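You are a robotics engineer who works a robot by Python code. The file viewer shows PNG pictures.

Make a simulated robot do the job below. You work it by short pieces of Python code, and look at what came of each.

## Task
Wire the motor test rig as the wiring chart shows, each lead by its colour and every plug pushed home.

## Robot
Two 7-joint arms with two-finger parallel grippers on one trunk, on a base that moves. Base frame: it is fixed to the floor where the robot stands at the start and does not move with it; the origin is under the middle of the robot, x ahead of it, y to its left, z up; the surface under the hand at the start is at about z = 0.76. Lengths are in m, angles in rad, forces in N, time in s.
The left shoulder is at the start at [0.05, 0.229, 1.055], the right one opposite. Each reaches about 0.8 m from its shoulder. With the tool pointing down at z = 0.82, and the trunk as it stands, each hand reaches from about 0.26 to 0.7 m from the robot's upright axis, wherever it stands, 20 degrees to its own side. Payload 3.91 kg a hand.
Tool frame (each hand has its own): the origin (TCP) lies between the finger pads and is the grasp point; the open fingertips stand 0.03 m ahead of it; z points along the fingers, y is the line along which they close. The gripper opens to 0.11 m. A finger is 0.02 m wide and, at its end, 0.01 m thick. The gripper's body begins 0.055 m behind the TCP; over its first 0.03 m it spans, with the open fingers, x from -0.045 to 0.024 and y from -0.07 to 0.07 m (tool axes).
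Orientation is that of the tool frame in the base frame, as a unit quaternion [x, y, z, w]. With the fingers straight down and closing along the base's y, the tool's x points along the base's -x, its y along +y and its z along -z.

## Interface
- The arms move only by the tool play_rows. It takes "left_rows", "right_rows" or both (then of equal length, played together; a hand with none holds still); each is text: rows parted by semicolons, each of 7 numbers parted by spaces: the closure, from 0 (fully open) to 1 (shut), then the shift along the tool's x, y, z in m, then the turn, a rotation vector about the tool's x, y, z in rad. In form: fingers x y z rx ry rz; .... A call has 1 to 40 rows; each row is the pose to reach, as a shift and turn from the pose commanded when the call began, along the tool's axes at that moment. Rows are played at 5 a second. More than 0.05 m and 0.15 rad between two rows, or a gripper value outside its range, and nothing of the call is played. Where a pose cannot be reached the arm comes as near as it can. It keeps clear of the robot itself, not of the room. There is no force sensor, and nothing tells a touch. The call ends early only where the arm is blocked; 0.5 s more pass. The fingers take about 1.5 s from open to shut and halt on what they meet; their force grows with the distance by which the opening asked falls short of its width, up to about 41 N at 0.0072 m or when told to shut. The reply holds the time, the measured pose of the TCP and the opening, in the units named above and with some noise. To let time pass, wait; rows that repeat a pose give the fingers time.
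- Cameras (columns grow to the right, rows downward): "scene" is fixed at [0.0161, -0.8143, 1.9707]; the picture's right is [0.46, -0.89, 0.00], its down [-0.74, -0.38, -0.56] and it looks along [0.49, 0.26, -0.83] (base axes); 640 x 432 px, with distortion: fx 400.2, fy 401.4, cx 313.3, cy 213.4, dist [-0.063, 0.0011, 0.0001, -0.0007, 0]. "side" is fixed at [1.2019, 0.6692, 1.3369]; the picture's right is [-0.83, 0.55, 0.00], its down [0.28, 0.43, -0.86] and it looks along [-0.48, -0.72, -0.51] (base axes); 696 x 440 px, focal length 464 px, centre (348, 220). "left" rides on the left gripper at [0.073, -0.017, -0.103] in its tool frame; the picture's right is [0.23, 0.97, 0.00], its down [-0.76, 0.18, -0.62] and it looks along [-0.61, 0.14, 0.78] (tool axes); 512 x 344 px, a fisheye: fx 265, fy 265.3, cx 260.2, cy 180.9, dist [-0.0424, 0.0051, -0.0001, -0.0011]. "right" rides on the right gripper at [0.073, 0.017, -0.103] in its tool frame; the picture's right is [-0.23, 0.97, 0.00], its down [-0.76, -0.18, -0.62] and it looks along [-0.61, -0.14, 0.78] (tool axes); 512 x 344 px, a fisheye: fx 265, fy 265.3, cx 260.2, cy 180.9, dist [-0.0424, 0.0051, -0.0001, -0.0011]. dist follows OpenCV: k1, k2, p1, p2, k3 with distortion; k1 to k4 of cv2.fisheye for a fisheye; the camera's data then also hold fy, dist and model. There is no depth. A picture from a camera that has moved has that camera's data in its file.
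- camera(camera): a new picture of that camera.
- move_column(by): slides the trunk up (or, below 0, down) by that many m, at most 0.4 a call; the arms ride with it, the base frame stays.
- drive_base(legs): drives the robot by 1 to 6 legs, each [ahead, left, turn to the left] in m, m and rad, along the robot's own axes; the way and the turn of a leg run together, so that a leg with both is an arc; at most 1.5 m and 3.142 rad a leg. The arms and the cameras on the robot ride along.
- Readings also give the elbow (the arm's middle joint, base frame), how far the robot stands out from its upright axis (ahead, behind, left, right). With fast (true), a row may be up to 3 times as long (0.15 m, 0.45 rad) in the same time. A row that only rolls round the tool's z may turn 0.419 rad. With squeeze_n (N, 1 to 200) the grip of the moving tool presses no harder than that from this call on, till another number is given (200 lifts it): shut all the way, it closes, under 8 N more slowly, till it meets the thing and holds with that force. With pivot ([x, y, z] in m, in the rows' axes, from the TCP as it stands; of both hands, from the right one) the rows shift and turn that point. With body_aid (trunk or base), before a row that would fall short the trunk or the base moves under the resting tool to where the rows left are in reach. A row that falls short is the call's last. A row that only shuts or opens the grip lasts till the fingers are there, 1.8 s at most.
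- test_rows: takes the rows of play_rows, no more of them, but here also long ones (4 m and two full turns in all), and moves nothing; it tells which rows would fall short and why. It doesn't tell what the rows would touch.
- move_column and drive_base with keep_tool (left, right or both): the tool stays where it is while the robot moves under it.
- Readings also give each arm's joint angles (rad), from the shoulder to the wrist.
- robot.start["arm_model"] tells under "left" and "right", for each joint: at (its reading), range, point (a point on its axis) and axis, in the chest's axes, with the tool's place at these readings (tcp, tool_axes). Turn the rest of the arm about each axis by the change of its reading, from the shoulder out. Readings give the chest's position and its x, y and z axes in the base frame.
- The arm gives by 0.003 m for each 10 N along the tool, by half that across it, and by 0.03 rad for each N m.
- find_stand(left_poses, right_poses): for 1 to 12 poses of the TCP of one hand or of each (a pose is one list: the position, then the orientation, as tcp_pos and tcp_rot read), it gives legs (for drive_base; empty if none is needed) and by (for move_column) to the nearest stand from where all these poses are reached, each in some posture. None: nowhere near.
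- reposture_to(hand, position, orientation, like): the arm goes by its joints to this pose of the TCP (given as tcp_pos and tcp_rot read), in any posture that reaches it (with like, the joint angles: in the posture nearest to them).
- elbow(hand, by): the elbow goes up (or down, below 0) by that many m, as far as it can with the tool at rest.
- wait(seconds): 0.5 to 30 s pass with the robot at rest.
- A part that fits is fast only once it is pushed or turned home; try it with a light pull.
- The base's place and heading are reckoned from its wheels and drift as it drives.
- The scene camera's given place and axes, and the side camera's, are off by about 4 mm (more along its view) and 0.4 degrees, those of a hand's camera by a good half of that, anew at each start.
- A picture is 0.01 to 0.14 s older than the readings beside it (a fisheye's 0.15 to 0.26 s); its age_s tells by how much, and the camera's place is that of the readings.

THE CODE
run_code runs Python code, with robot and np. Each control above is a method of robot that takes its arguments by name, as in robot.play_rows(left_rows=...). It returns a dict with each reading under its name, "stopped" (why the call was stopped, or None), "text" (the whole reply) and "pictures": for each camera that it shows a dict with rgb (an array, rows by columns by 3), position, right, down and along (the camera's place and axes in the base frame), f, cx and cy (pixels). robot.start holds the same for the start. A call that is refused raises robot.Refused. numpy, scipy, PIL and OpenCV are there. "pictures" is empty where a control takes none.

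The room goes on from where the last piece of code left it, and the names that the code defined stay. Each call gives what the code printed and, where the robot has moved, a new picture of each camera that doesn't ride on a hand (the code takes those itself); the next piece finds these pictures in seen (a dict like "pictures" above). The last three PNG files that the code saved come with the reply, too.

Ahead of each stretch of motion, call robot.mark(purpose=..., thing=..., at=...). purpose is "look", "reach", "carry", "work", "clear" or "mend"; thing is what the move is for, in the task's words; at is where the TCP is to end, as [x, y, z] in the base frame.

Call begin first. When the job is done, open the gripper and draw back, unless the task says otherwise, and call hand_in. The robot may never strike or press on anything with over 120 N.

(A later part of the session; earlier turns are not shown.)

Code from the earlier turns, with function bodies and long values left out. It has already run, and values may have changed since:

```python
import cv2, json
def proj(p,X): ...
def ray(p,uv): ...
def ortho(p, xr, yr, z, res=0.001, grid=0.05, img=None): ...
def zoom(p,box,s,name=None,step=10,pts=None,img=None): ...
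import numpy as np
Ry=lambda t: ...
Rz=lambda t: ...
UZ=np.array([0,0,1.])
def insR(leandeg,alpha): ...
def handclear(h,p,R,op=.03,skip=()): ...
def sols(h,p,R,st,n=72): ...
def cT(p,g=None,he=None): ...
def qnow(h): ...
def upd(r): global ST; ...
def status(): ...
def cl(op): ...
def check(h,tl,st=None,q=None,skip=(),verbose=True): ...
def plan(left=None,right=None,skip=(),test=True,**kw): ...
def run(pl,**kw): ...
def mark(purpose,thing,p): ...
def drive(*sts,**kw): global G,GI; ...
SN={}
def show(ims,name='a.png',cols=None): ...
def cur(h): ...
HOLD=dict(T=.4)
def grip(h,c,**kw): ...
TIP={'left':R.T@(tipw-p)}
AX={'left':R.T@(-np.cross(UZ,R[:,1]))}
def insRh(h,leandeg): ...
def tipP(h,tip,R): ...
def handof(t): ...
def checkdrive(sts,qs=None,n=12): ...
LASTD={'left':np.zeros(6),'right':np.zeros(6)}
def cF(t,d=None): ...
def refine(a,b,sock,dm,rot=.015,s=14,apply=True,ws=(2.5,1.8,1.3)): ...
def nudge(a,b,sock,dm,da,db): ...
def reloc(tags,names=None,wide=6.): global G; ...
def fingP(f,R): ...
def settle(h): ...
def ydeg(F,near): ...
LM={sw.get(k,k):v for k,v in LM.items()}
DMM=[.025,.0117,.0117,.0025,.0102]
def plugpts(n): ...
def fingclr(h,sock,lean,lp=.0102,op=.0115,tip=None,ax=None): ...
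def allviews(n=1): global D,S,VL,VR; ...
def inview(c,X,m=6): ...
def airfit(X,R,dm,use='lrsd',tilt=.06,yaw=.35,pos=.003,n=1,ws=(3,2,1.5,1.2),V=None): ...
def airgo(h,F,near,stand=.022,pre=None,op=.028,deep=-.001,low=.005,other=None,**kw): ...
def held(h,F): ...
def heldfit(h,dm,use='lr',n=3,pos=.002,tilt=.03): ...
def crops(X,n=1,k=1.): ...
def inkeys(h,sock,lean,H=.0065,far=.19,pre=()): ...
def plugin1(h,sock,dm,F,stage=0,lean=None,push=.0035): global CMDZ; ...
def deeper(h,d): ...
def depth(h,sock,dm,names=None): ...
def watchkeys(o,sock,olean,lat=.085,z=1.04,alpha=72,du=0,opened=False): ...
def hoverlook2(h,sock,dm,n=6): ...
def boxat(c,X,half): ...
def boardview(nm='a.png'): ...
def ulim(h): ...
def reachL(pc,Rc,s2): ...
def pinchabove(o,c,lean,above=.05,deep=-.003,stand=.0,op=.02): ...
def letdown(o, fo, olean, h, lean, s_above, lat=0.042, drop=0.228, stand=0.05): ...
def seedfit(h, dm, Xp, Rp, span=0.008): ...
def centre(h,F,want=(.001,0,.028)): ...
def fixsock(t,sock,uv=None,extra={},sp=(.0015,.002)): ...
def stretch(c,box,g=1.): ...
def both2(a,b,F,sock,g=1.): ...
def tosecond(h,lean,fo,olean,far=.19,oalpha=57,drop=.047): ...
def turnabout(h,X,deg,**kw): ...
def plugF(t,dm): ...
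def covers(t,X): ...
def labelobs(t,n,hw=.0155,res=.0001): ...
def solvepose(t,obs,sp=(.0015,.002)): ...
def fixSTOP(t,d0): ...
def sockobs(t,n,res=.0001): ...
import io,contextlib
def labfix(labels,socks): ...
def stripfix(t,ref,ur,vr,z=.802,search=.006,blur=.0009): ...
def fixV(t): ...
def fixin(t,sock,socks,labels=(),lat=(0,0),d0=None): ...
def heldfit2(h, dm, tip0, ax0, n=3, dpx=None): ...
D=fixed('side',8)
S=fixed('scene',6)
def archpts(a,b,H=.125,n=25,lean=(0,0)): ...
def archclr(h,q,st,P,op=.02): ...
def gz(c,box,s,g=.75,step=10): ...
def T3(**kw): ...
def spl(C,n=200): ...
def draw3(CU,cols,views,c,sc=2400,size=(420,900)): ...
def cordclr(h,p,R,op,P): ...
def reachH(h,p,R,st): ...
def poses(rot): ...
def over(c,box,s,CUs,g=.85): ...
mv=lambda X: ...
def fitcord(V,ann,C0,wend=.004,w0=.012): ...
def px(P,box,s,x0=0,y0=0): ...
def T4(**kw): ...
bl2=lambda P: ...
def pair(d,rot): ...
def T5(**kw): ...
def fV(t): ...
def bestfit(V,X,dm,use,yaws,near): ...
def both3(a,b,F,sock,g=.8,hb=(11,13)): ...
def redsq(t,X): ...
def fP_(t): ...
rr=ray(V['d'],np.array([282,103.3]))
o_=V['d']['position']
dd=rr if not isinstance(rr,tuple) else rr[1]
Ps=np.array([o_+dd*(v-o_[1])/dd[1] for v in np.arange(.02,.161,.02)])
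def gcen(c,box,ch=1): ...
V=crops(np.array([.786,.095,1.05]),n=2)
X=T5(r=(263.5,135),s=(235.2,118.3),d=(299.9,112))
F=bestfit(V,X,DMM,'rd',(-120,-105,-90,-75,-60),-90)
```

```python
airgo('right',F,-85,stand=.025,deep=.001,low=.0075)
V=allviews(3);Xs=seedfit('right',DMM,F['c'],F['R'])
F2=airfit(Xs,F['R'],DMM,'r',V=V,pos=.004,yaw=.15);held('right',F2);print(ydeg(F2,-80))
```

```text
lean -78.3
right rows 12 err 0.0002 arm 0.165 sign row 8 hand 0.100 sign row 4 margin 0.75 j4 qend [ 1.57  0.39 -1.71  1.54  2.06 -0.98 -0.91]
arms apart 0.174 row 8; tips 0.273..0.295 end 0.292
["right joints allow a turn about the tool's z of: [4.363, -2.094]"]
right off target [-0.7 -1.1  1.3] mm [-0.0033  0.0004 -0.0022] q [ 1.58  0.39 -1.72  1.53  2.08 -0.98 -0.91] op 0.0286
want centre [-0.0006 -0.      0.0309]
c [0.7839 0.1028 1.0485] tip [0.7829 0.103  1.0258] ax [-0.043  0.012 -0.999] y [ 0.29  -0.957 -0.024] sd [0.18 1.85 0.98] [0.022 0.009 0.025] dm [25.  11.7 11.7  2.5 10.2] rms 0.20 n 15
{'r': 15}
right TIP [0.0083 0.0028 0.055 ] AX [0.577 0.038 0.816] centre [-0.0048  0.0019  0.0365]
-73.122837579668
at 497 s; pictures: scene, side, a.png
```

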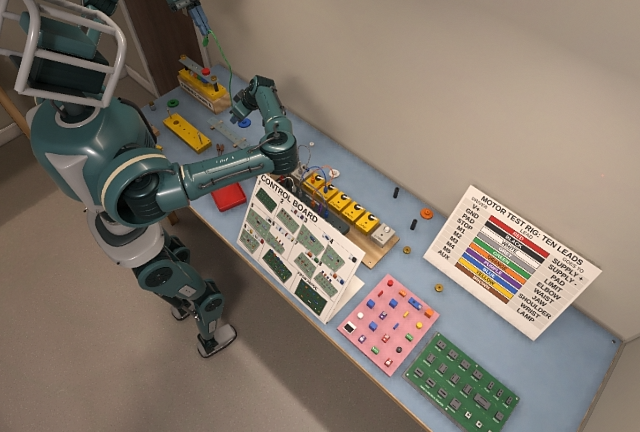

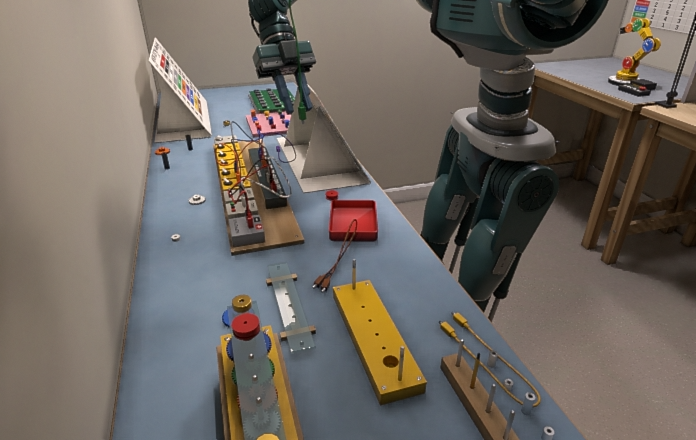

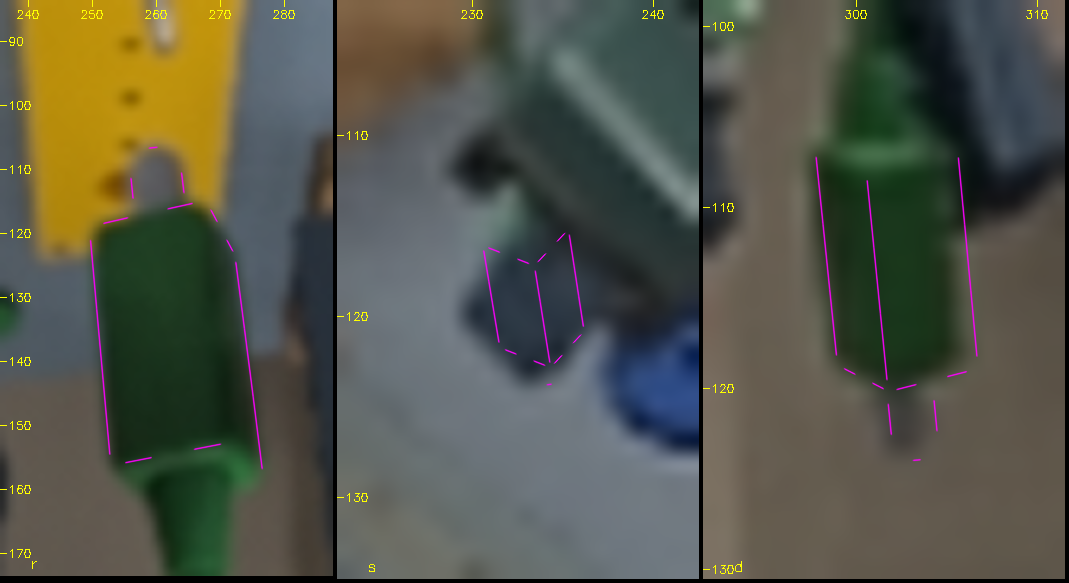

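```python
F2=airfit(F2['c']+[.001,-.003,.001],F2['R'],DMM,'rd',n=3,pos=.004,yaw=.15);held('right',F2);print(ydeg(F2,-80))
```

```text
c [0.784  0.1019 1.0489] tip [0.7831 0.1023 1.0262] ax [-0.04   0.017 -0.999] y [ 0.28  -0.96  -0.028] sd [0.07 0.33 0.17] [0.013 0.008 0.016] dm [25.  11.7 11.7  2.5 10.2] rms 0.25 n 29
{'r': 15, 'd': 14}
right TIP [0.0087 0.0027 0.0542] AX [0.573 0.035 0.819] centre [-0.0043  0.0019  0.0356]
-73.71805403490136
at 497 s; pictures: a.png
```

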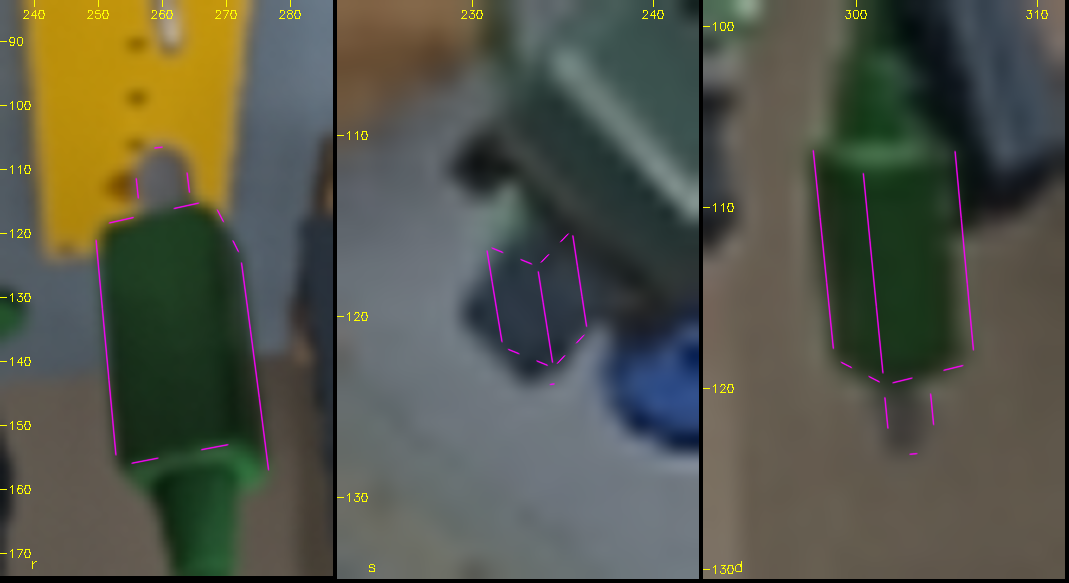

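```python
for al in(52,55):
    ax_=np.array([np.cos(np.radians(al)),0,np.sin(np.radians(al))]);print(al,[fingclr('right','M1',ln,tip=np.array([-.002,0,.031])+.0227*ax_,ax=ax_) for ln in(-90,-97,-104)])
p_,R_=cur('right');Rn=R_@Ry(np.radians(-3)) ;print('new alpha of plug',np.degrees(np.arctan2((Rn.T@F2['ax'])[2],(Rn.T@F2['ax'])[0])))
Rn=R_@Ry(np.radians(3));print('other',np.degrees(np.arctan2((Rn.T@F2['ax'])[2],(Rn.T@F2['ax'])[0])))
```

```text
52 [(0.9, 'M2', 0.025), (-1.0, 'M2', 0.036), (-3.7, 'M2', 0.036)]
55 [(2.3, 'M2', 0.025), (-0.2, 'M2', 0.036), (-2.1, 'M2', 0.036)]
new alpha of plug 52.02114530128684
other 58.02114530128685
at 497 s; pictures: none, as the robot has not moved
```

```python
p_,R_=cur('right');Rn=R_@Ry(np.radians(-3.5));Rn=Rz(np.radians(3))@Rn;pn=F2['c']-Rn@np.array([-.001,0,.029])
pl=plan(right=[dict(p=pn,R=Rn,v=.03,c=cl(.022)),dict(T=.2)],test=False);run(pl)
r=grip('right',1.0)
t_=Rn.T@F2['ax'];t_[1]=0;TIP['right']=np.array([-.0015,0,.03])+t_*.0227;AX['right']=t_/np.linalg.norm(t_)
F=heldfit('right',DMM,use='rd',pos=.003,tilt=.05)
```

```text
right rows 6 err 0.0000 arm 0.154 sign row 3 hand 0.101 sign row 4 margin 0.75 j5 qend [ 1.53  0.39 -1.69  1.51  2.12 -0.99 -1.  ]
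arms apart 0.174 row 0; tips 0.291..0.293 end 0.293
["right joints allow a turn about the tool's z of: [4.363, -2.094]"]
right off target [ 1.5  1.6 -0.7] mm [ 0.0016 -0.0008  0.0039] q [ 1.52  0.38 -1.68  1.5   2.12 -1.   -1.01] op 0.0225
right opening 0.0107 t 499.0
c [0.7851 0.1045 1.0488] tip [0.7851 0.1054 1.0261] ax [ 0.003  0.038 -0.999] y [-0.249  0.968  0.036] sd [0.15 0.39 0.17] [0.016 0.014 0.01 ] dm [25.  11.7 11.7  2.5 10.2] rms 0.24 n 22
{'r': 9, 'd': 13}
right TIP [ 0.0118 -0.0001  0.0471] AX [ 0.614 -0.013  0.789] centre [-0.0022  0.0002  0.0292]
at 499 s; pictures: scene, side, a.png
```

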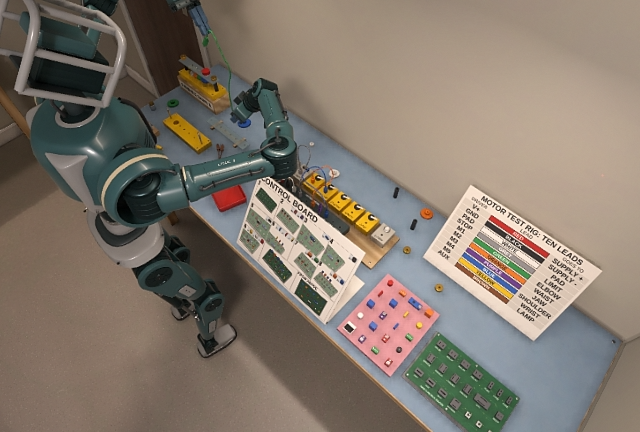

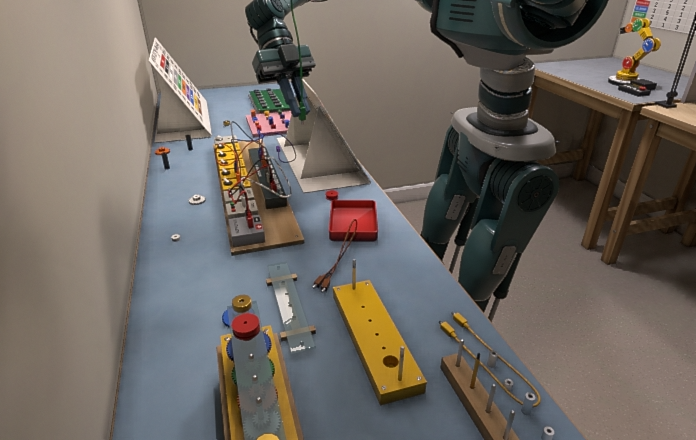

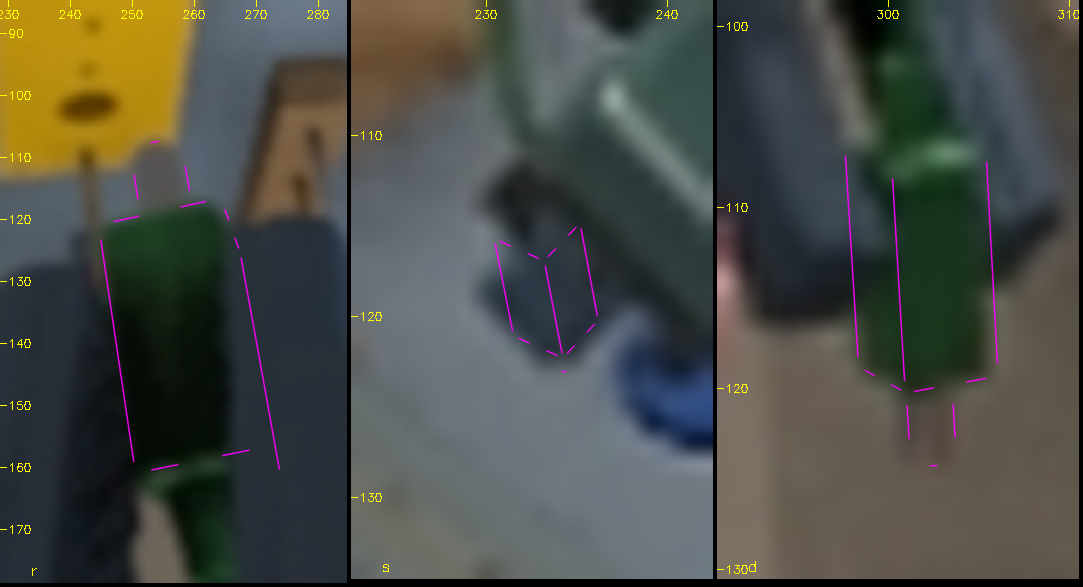

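```python
settle('right');SR=(.348,-.29,.08);checkdrive([SR]);st=SR+(1.274,)
for sock,ln in(('elbow',-90),('elbow',-105),('M1',-95),('jaw',-90),('M5',-90),('wrist',-90),('AUX',-90),('lamp',-90)):
    R_=insRh('right',ln);print(sock,ln,reachH('right',tipP('right',LM[sock]-UZ*.01,R_),R_,st),handclear('right',tipP('right',LM[sock]-UZ*.01,R_),R_,.012,skip=('driver','mods'))[:2])
for f,ol,al in(((.88,-.19,1.06),90,72),((.83,-.2,1.07),100,57),((.86,-.12,1.04),100,72)):
    print(f,reachH('left',fingP(f,insR(ol,al)),insR(ol,al),st))
```

```text
drive worst (0.065, 'right hand', 'sign', np.float64(0.64))
elbow -90 (0.48, 0.032) (np.float64(0.000695398603764873), 'knobs')
elbow -105 (0.49, 0.042) (np.float64(0.002373795758329059), 'knobs')
M1 -95 (0.55, 0.024) (np.float64(0.02285638512244406), 'sign')
jaw -90 (0.47, 0.052) (np.float64(0.0006966167749770883), 'knobs')
M5 -90 (0.6, 0.023) (np.float64(0.02872045239360555), 'sign')
wrist -90 (0.59, 0.03) (np.float64(0.0006958453094361525), 'knobs')
AUX -90 (0.57, 0.028) (np.float64(0.028711466591264806), 'sign')
lamp -90 (0.54, 0.078) (np.float64(0.0015899232013222072), 'knobs')
(0.88, -0.19, 1.06) (0.5, 0.174)
(0.83, -0.2, 1.07) (0.67, 0.18)
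(0.86, -0.12, 1.04) (0.46, 0.193)
at 499 s; pictures: none, as the robot has not moved
```

```python
def bestclr(h,p,R,st):
    Q,m,c=sols(h,p,R,st,72)
    ok=(Q[:,4]>-.3)&(Q[:,5]<0.2)&(Q[:,2]<-.9)&(m>.15) if len(Q) else []
    if not np.any(ok): return None
    i=np.argmax(np.where(ok,c,-9));j=np.argmin(np.where(ok,np.abs(Q[:,2]+1.8),9));return round(float(c[i]),3),round(float(Q[i,2]),2),round(float(c[j]),3)
ax_=np.array([np.cos(np.radians(58)),0,np.sin(np.radians(58))]);tp=np.array([.001,0,.029])+.0227*ax_
for hh,v0 in((.08,-.29),(0,-.29),(0,-.2),(0,-.12),(-.15,-.12),(.2,-.38),(0,-.38),(.3,-.45)):
    st=(ulim(hh)-.007,v0,hh,1.274);o=[]
    for sock,ln in(('M1',-90),('M1',-80),('M5',-90),('AUX',-90)):
        R_=insR(ln,58);o.append(bestclr('right',LM[sock]-UZ*.01-R_@tp,R_,st))
    R_=insRh('right',-95);o.append(bestclr('right',tipP('right',LM['elbow']-UZ*.01,R_),R_,st));print(np.round(st,3),o)
```

```text
[ 0.348 -0.29   0.08   1.274] [(0.051, -2.38, 0.02), (0.056, -2.29, 0.024), (0.053, -2.39, 0.025), (0.05, -2.35, 0.021), (0.05, -2.15, 0.025)]
[ 0.361 -0.29   0.     1.274] [(0.049, -2.41, 0.013), (0.053, -2.33, 0.017), (0.049, -2.34, 0.019), (0.049, -2.39, 0.022), (0.042, -2.11, 0.018)]
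[ 0.361 -0.2    0.     1.274] [(0.051, -2.37, 0.014), (0.061, -2.36, 0.02), (0.045, -2.38, 0.013), (0.04, -2.33, 0.014), (0.045, -2.11, 0.026)]
[ 0.361 -0.12   0.     1.274] [(0.049, -2.4, 0.013), (0.06, -2.38, 0.025), (0.039, -2.39, 0.016), (0.034, -2.33, 0.01), (0.04, -2.1, 0.023)]
[ 0.337 -0.12  -0.15   1.274] [(0.025, -2.27, -0.001), (0.03, -2.26, 0.01), (0.018, -2.24, 0.0), (0.017, -2.27, -0.0), None]
[ 0.33  -0.38   0.2    1.274] [(0.044, -2.41, 0.017), (0.042, -2.33, 0.019), (0.056, -2.35, 0.032), (0.057, -2.39, 0.038), (0.045, -2.12, 0.025)]
[ 0.361 -0.38   0.     1.274] [(0.001, -1.7, 0.001), None, (0.051, -2.38, 0.023), (0.05, -2.35, 0.026), (0.028, -2.17, 0.012)]
[ 0.317 -0.45   0.3    1.274] [(0.023, -2.31, 0.011), None, (0.057, -2.4, 0.036), (0.059, -2.36, 0.043), (0.033, -2.1, 0.024)]
at 499 s; pictures: none, as the robot has not moved
```

```python
mark('carry','green lead, first plug to ELBOW',tipP('right',LM['elbow']+UZ*.0065,insRh('right',-95)))
drive(SR);status()
V=allviews(4);reloc([VL,VR]);V=dict(l=cT(VL),r=cT(VR),s=S,d=D)
show([zoom(SN[VL],(100,0,420,230),2.6,None,50,[proj(V['l'],LM[n]) for n in LM if inview(V['l'],LM[n])]),zoom(SN[VR],(100,0,420,230),2.6,None,50,[proj(V['r'],LM[n]) for n in LM if inview(V['r'],LM[n])])],'a.png')
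```

```text
legs [[0.013, -0.369, 0.172]] now [ 0.3451 -0.2806  0.0728  1.2712]
t 502.6 stance [ 0.3451 -0.2806  0.0728  1.2712]
left p [ 0.7697 -0.1224  1.362 ] z [ 0.079 -0.49  -0.868] x [-0.144  0.856 -0.497] op 0.0017 q [ 2.01  0.74 -1.35  1.59  2.19 -1.6  -0.44] armclr 0.336 sign
right p [ 0.7898 -0.2001  1.0706] z [-0.265  0.586 -0.766] x [ 0.317 -0.697 -0.643] op 0.0107 q [ 1.52  0.38 -1.68  1.5   2.12 -1.   -1.01] armclr 0.150 sign
reloc moved [ 5.1 -0.1  0.4] n 2 res [0.  0.1]
at 503 s; pictures: scene, side, a.png
```

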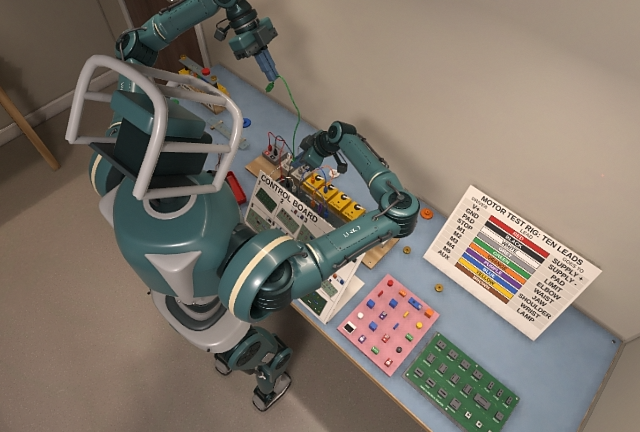

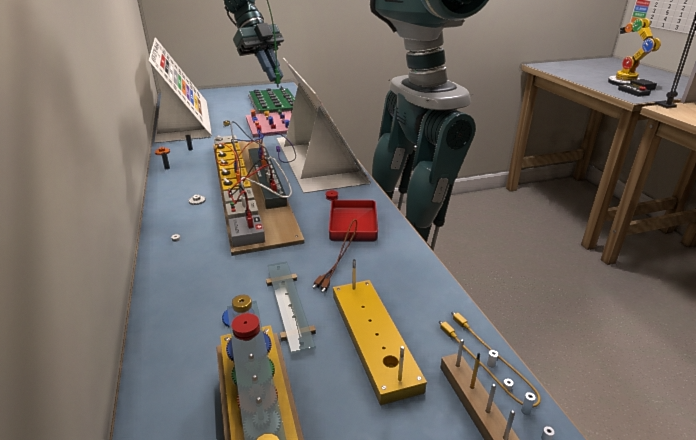

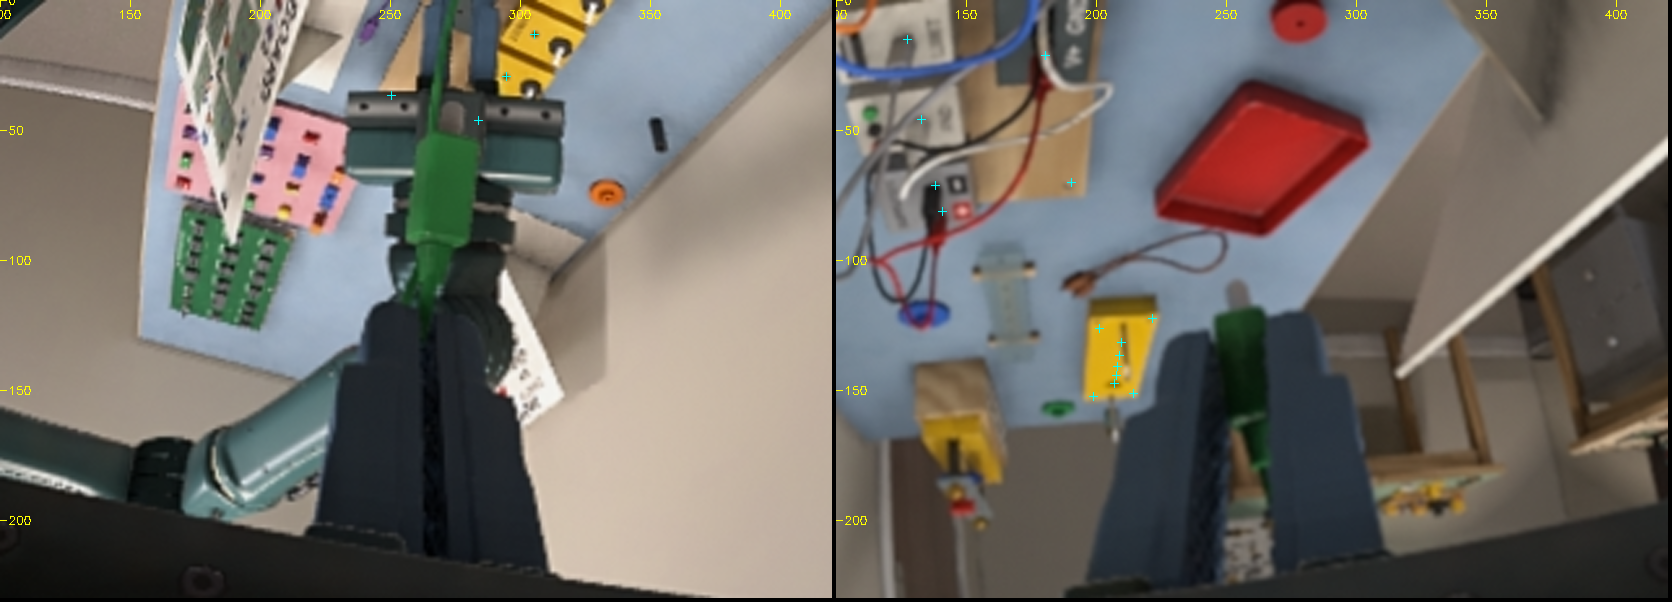

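```python
k,Ri=inkeys('right','elbow',-98,far=.16)
Ro=insR(92,72);fo=np.array([.885,-.175,1.07])
kl=[dict(p=fingP((.85,-.235,1.19),insR(95,64)),R=insR(95,64),v=.14),dict(p=fingP(fo,Ro),R=Ro,v=.09)]
pl=plan(right=k,left=kl,skip=('knobs','mods'),test=False)
print(np.round(pl['right']['ck']['Q'][-1],2));print([round(float(np.linalg.norm(a[0]-b[0])),3) for a,b in zip(pl['left']['tl'],pl['right']['tl'])])
```

```text
left rows 22 err 0.0001 arm 0.226 wall row 16 hand 0.154 sign row 17 margin 0.41 j6 qend [ 1.63  0.47 -1.64  1.34  1.85 -1.31 -0.77]
right rows 22 err 0.0002 arm 0.030 sign row 19 hand 0.048 driver row 19 margin 0.75 j5 qend [ 1.14  0.36 -1.74  1.    2.05 -0.64 -1.09]
arms apart 0.179 row 15; tips 0.248..0.293 end 0.262
[ 1.14  0.36 -1.74  1.    2.05 -0.64 -1.09]
[0.302, 0.298, 0.293, 0.287, 0.283, 0.279, 0.276, 0.275, 0.273, 0.271, 0.269, 0.267, 0.265, 0.263, 0.261, 0.262, 0.266, 0.272, 0.274, 0.274, 0.274, 0.274]
at 503 s; pictures: none, as the robot has not moved
```

```python
r=upd(robot.elbow(hand='right',by=.05));print(qnow('right').round(2),r['stopped'])
k,Ri=inkeys('right','elbow',-100,far=.16)
pl=plan(right=k,left=kl,skip=('knobs','mods'),test=False)
q=pl['right']['ck']['Q'][-1];print('home clr',check('right',[(k[-2]['p']-UZ*.018,Ri,1)],q=q,skip=('knobs','mods'),verbose=False)['arm'])
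```

```text
[ 1.68  0.35 -1.91  1.49  2.36 -0.87 -1.14] None
left rows 22 err 0.0001 arm 0.226 wall row 16 hand 0.154 sign row 17 margin 0.41 j6 qend [ 1.62  0.46 -1.63  1.33  1.84 -1.32 -0.77]
right rows 22 err 0.0003 arm 0.050 sign row 18 hand 0.048 driver row 19 margin 0.47 j3 qend [ 1.26  0.33 -1.99  1.02  2.32 -0.52 -1.15]
arms apart 0.179 row 15; tips 0.248..0.294 end 0.262
home clr 0.034869791299290284
at 504 s; pictures: scene, side
```

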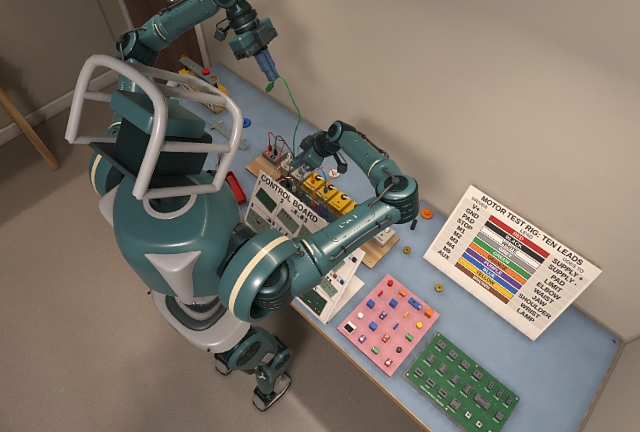

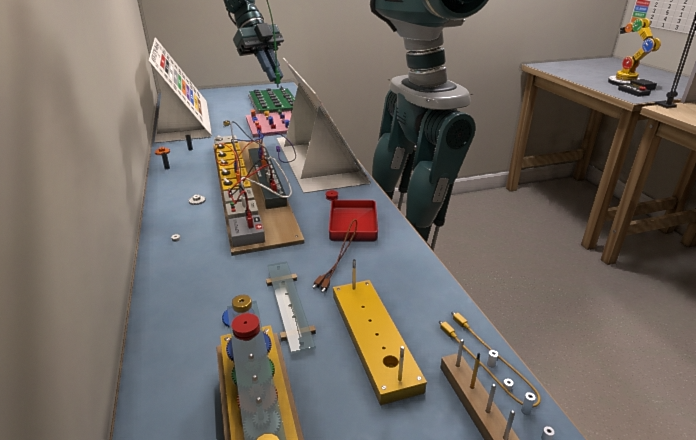

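```python
k,Ri=inkeys('right','elbow',-97,far=.16,H=.009)
pl=plan(right=k,left=kl,skip=('knobs','mods'),test=False);assert max(pl[x]['ck']['err'] for x in pl)<.002
mark('carry','green lead, first plug to ELBOW',k[-2]['p']);run(pl)
a,b,F=hoverlook2('right','elbow',DMM)
```

```text
left rows 22 err 0.0001 arm 0.226 wall row 16 hand 0.154 sign row 17 margin 0.41 j6 qend [ 1.62  0.46 -1.63  1.33  1.84 -1.32 -0.77]
right rows 22 err 0.0003 arm 0.051 sign row 18 hand 0.051 driver row 19 margin 0.50 j5 qend [ 1.25  0.32 -1.97  0.98  2.35 -0.57 -1.23]
arms apart 0.180 row 15; tips 0.247..0.294 end 0.259
["left joints allow a turn about the tool's z of: [2.269, -4.189]", "right joints allow a turn about the tool's z of: [4.363, -1.92]"]
left off target [-0.5 -0.8 -0.3] mm [-0.0039 -0.0014  0.0004] q [ 1.61  0.46 -1.62  1.33  1.83 -1.32 -0.77] op 0.0017
right off target [-0.7  1.5 -0.1] mm [ 0.0022  0.0007 -0.0017] q [ 1.26  0.33 -1.99  0.99  2.38 -0.56 -1.24] op 0.0109
R501 fix [-1.  -0.2  0.3 -0.1  0.   0.1] {'wrist': 0.0, 'M5': 0.01}
R501 socket seen - marked px [-0.31 -0.07] pk 78 at [248.  95.]
L501 fix [0. 0. 0. 0. 0. 0.] {}
L501 socket seen - marked px [ 1.99 -0.4 ] pk 7 at [273.  54.]
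tip-socket mm [-1.69  1.34  9.25] ax [-0.001  0.002 -1.   ] arm clr [0.227, 0.053]
at 508 s; pictures: scene, side, a.png, b.png
```

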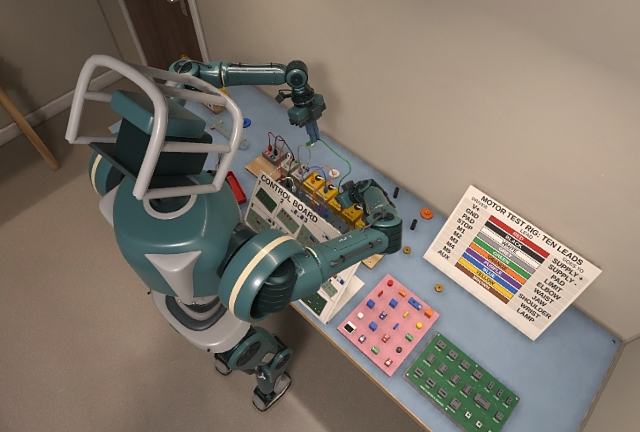

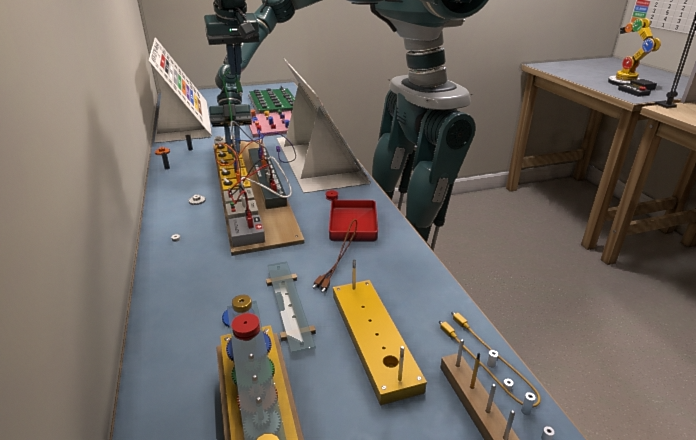

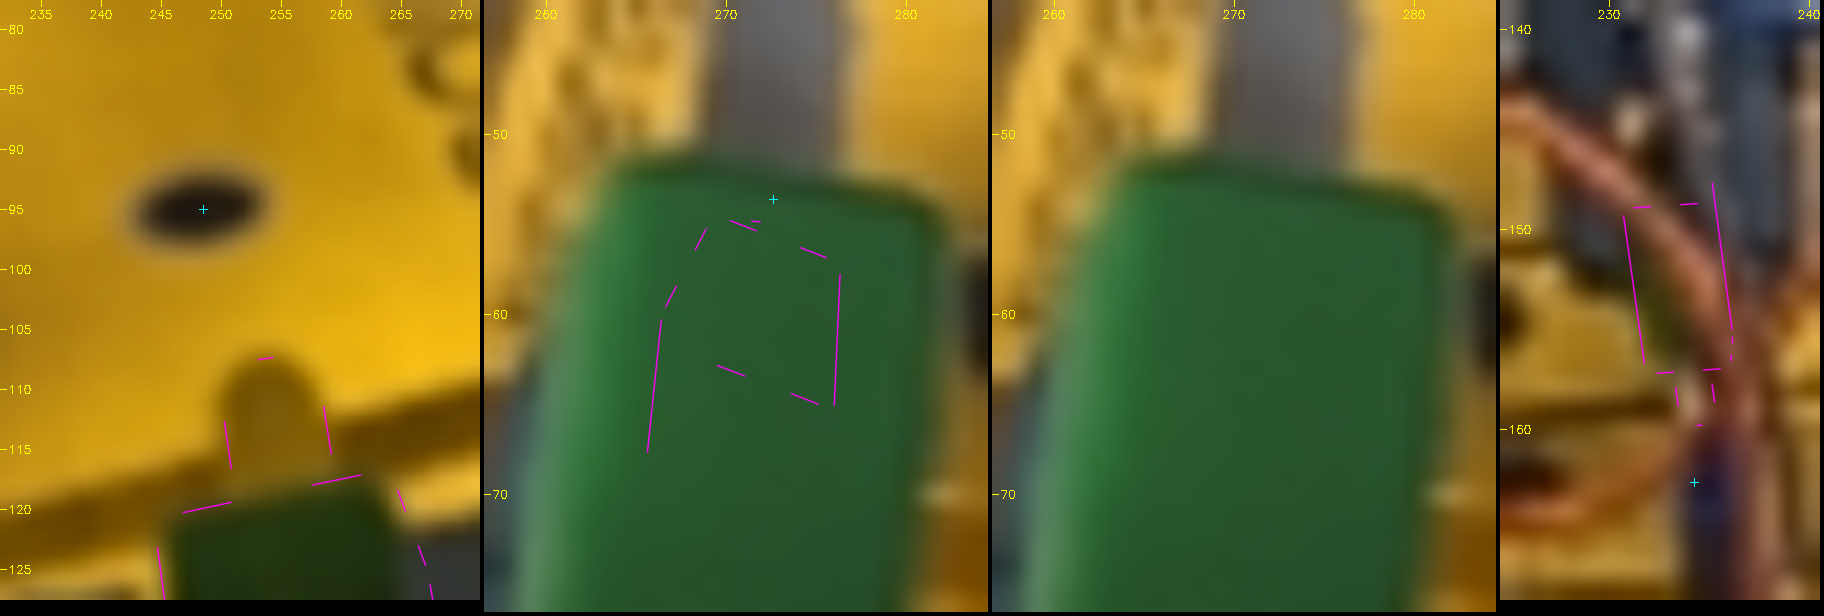

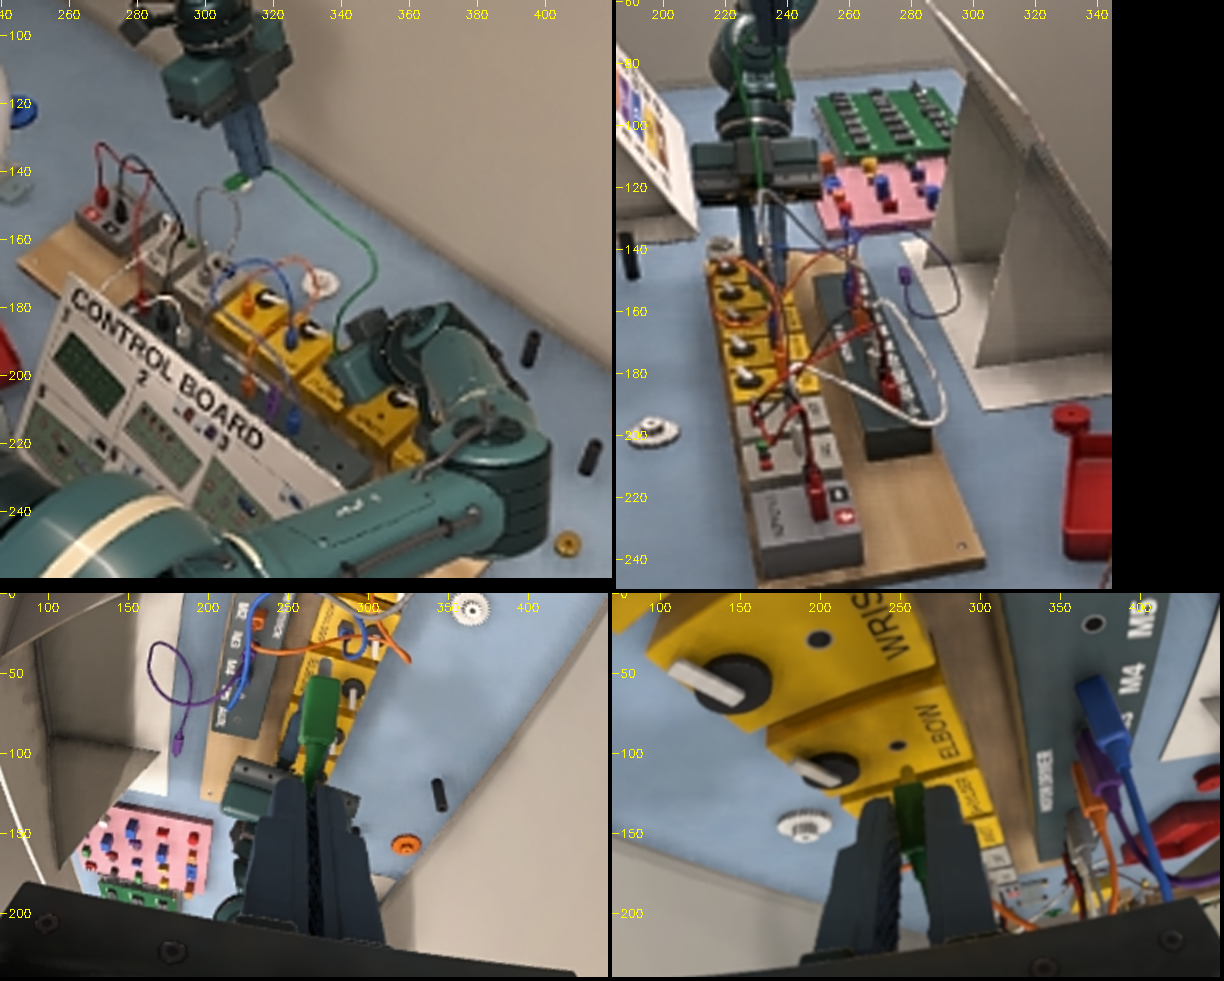

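```python
fo=np.array([.852,-.175,1.065]);Ro=insR(92,72)
pl=plan(left=[dict(p=fingP(fo,Ro),R=Ro,v=.06),HOLD],test=False);mark('carry','green lead, second plug toward M1',fingP(fo,Ro));run(pl)
V=allviews(6);a,b=VR,VL;SN[a]['hands']=SN[b]['hands']=[handof(VL),handof(VR)];SN[a]['dp']=LASTD['right'].copy();SN[b]['dp']=np.zeros(6)
for it in range(2): solvepose(a,[sockobs(a,n) for n in('elbow','wrist','M5')])
F=plugF(a,DMM);both3(a,b,F,'elbow',hb=(14,16))
```

```text
left rows 8 err 0.0001 arm 0.224 sign row 5 hand 0.130 sign row 5 margin 0.69 j6 qend [ 1.62  0.54 -1.63  1.51  1.81 -1.29 -0.67]
arms apart 0.185 row 2; tips 0.258..0.259 end 0.259
["left joints allow a turn about the tool's z of: [2.269, -4.014]"]
left off target [-0.3 -0.7  1.7] mm [0.0032 0.0024 0.0025] q [ 1.66  0.53 -1.66  1.5   1.84 -1.28 -0.67] op 0.0017
R502 elbow socket off mm [ 0.18 -0.  ]
R502 wrist socket off mm [-0.03  0.12]
R502 M5 socket off mm [-0.13  0.14]
R502 [-1.  -0.2  0.1  0.9  0.4  1.8] [[0.2, 0.02], [-0.11, -0.07], [-0.06, 0.05]]
R502 elbow socket off mm [ 0.1  -0.09]
R502 wrist socket off mm [-0.02  0.06]
R502 M5 socket off mm [-0.03 -0.03]
R502 [-1.  -0.2  0.1  0.9  0.4  1.8] [[0.2, 0.03], [-0.11, -0.07], [-0.06, 0.05]]
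tip-socket [-1.7   0.88  9.12]
at 510 s; pictures: scene, side, a.png
```

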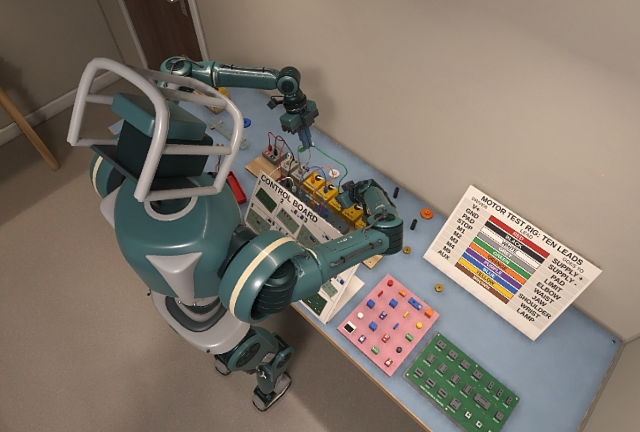

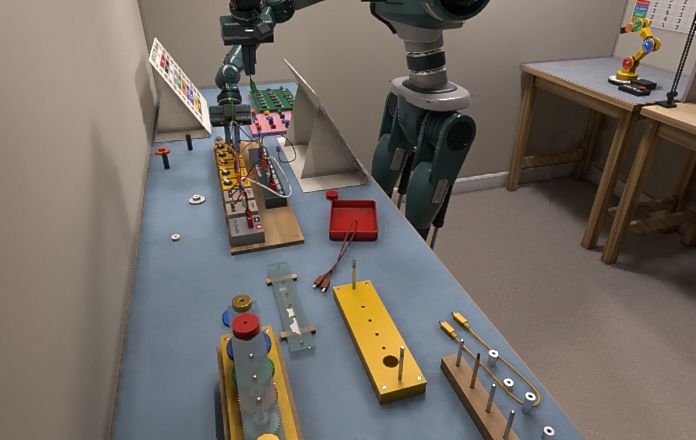

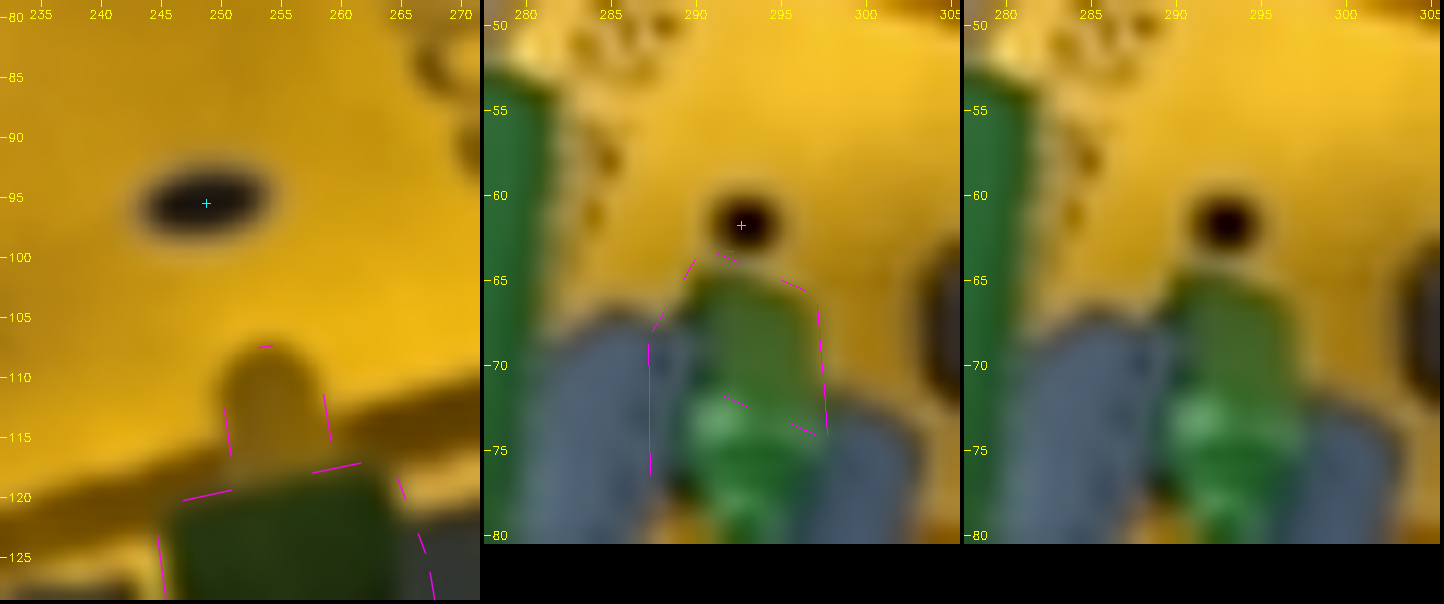

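```python
fixsock(b,'elbow',(292.9,61.7));T0,A0=TIP['right'].copy(),AX['right'].copy()
F=refine(a,b,'elbow',DMM,rot=.02,apply=True);print(T0,A0);both3(a,b,plugF(a,DMM),'elbow',hb=(14,16))
```

```text
L502 [-0.4 -0.  -0.1  0.   0.2 -0.1] {'elbow': [-0.0, -0.0]}
shift [-0.29 -0.35  0.38] sd [0.12 0.22 0.14] rms 0.25 n [9, 9] tip-socket [-1.99  0.53  9.5 ] ax [ 0.001  0.002 -1.   ]
TIP [0.0119 0.0002 0.0466] [ 0.6146 -0.0022  0.7888]
[0.0118 0.     0.0471] [0.6143 0.     0.789 ]
tip-socket [-1.99  0.53  9.5 ]
at 510 s; pictures: a.png
```

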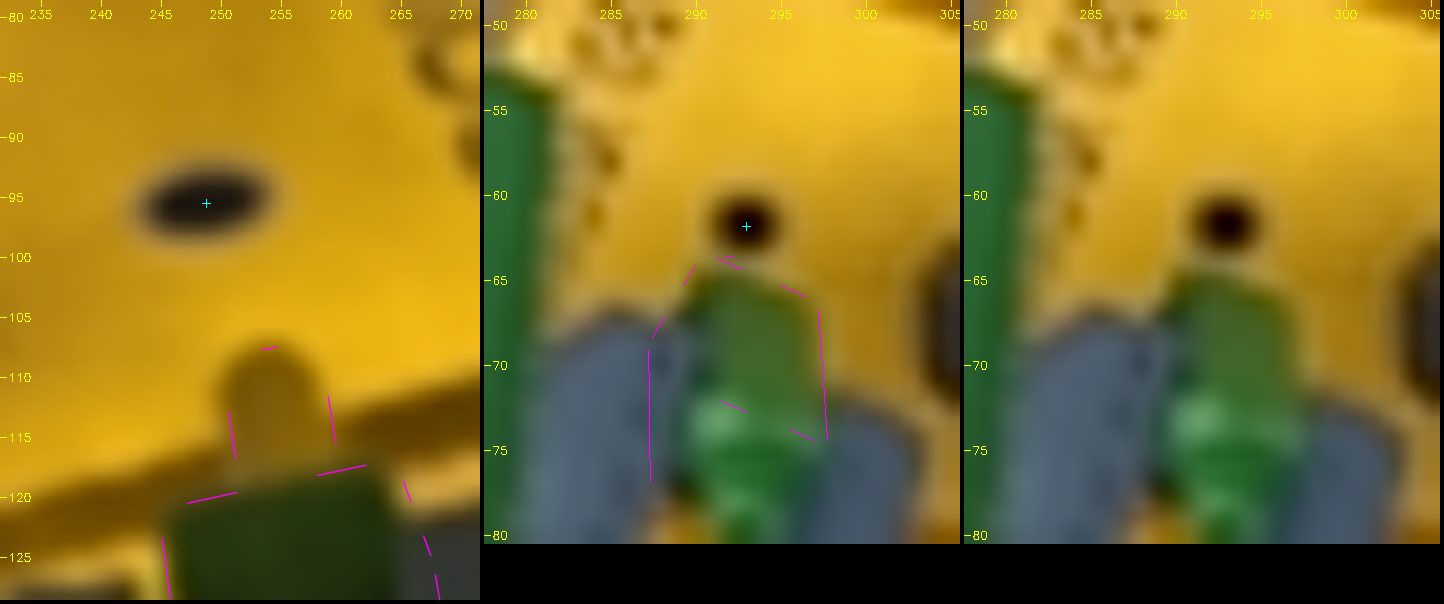

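```python
F=nudge(a,b,'elbow',DMM,np.array([-.7,-.2]),np.array([0,.2]))
def circ(c,r,z): t=np.linspace(0,6.3,40);return np.c_[c[0]+r*np.cos(t),c[1]+r*np.sin(t),np.full(40,z)]
ims=[ortho(cF(a),(.885,.965),(-.36,-.235),.8022,.00016,.01),ortho(cF(b),(.885,.965),(-.36,-.235),.8022,.00016,.01)];show(ims)
show([zoom(cF(a),(95,20,275,130),8,None,10)],'b.png')
```

```text
shift [ 0.22 -0.4  -0.06] [array([ 0.13, -0.06]), array([0.05, 0.03])] tip-socket [-1.77  0.13  9.44]
at 510 s; pictures: a.png, b.png
```

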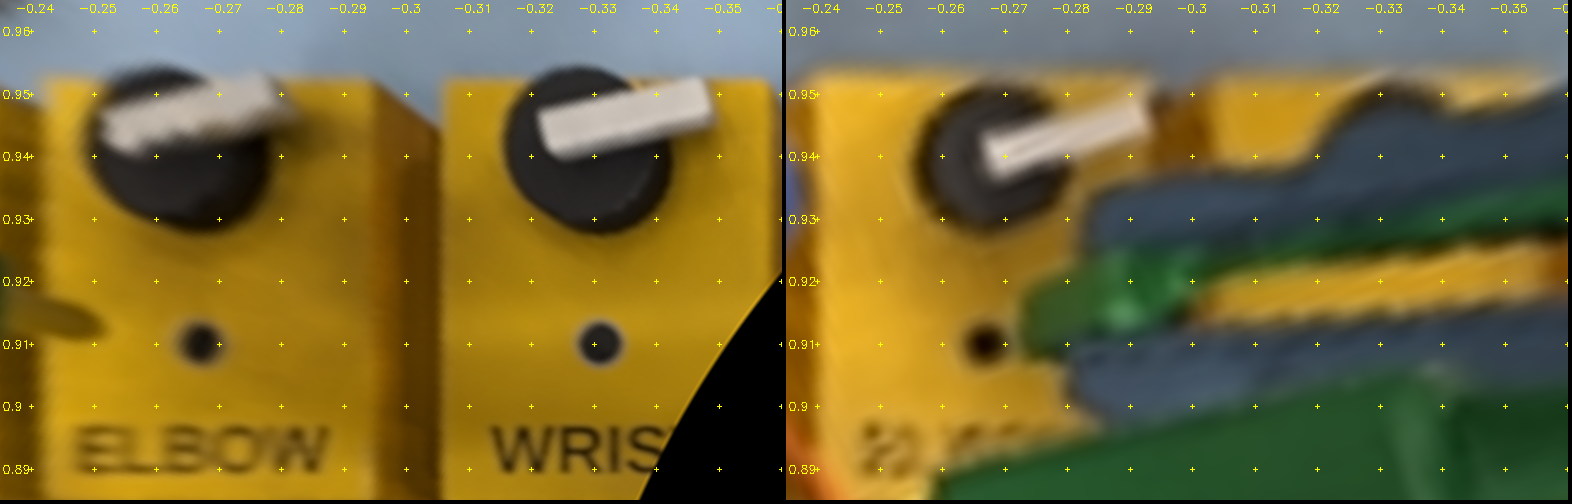

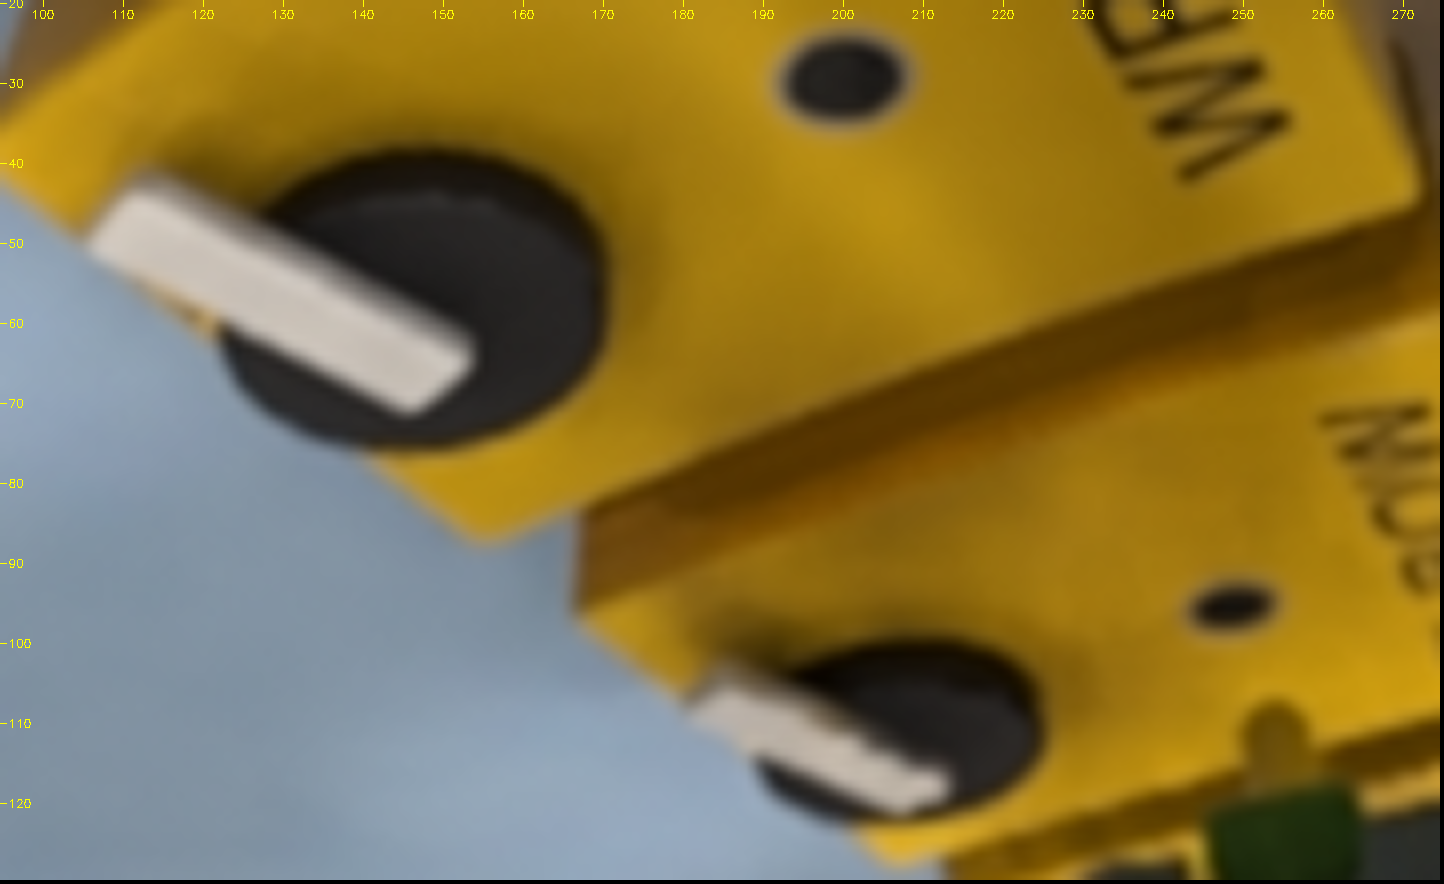

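```python
def sockfix(socks):
    def fx(t):
        SN[t]['dp']=LASTD[SN[t]['h']].copy()
        for it in range(2):
            with contextlib.redirect_stdout(io.StringIO()) as o: solvepose(t,[sockobs(t,n) for n in socks if inview(cF(t),LM[n],8)])
        print(o.getvalue().strip().replace('\n',' | '))
    return fx
a,F,ok=plugin1('right','elbow',DMM,F,fix=sockfix(['wrist','M5']))
```

```text
right moved [  3.2  -1.7 -11.9] asked [  1.8  -0.1 -14.9] op 0.0109 t 511.4
R503 wrist socket off mm [ 0.1  -0.04] | R503 M5 socket off mm [-0.    0.05] | R503 [-1.9  0.3 -0.2 -0.3 -1.   1. ] [[0.02, 0.05], [0.01, -0.06]]
entered tip-socket mm [ 0.5  -0.78 -2.65] ax [ 0.001  0.008 -1.   ]
right moved [ 0.1  0.9 -8.2] asked [ -0.2   0.4 -11.1] op 0.0109 t 512.7
R504 wrist socket off mm [-0.06  0.05] | R504 M5 socket off mm [ 0.01 -0.03] | R504 [-2.  -0.5  1.1  0.2  1.1 -0.8] [[-0.01, -0.03], [0.01, 0.04]]
home tip-socket mm [ 0.46 -0.7  -9.61] ax [ 0.001  0.008 -1.   ]
right moved [0.3 0.5 0.3] asked [0.  0.  8.6] op 0.0109 t 513.8
R505 wrist socket off mm [0.   0.01] | R505 M5 socket off mm [ 0.01 -0.01] | R505 [-2.  -0.5  1.   0.   0.6 -0.4] [[-0.0, -0.01], [0.01, 0.02]]
pulled tip-socket mm [ 0.44 -0.74 -9.58] ax [-0.004 -0.004 -1.   ]
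HOLDS
at 514 s; pictures: scene, side, a.png
```

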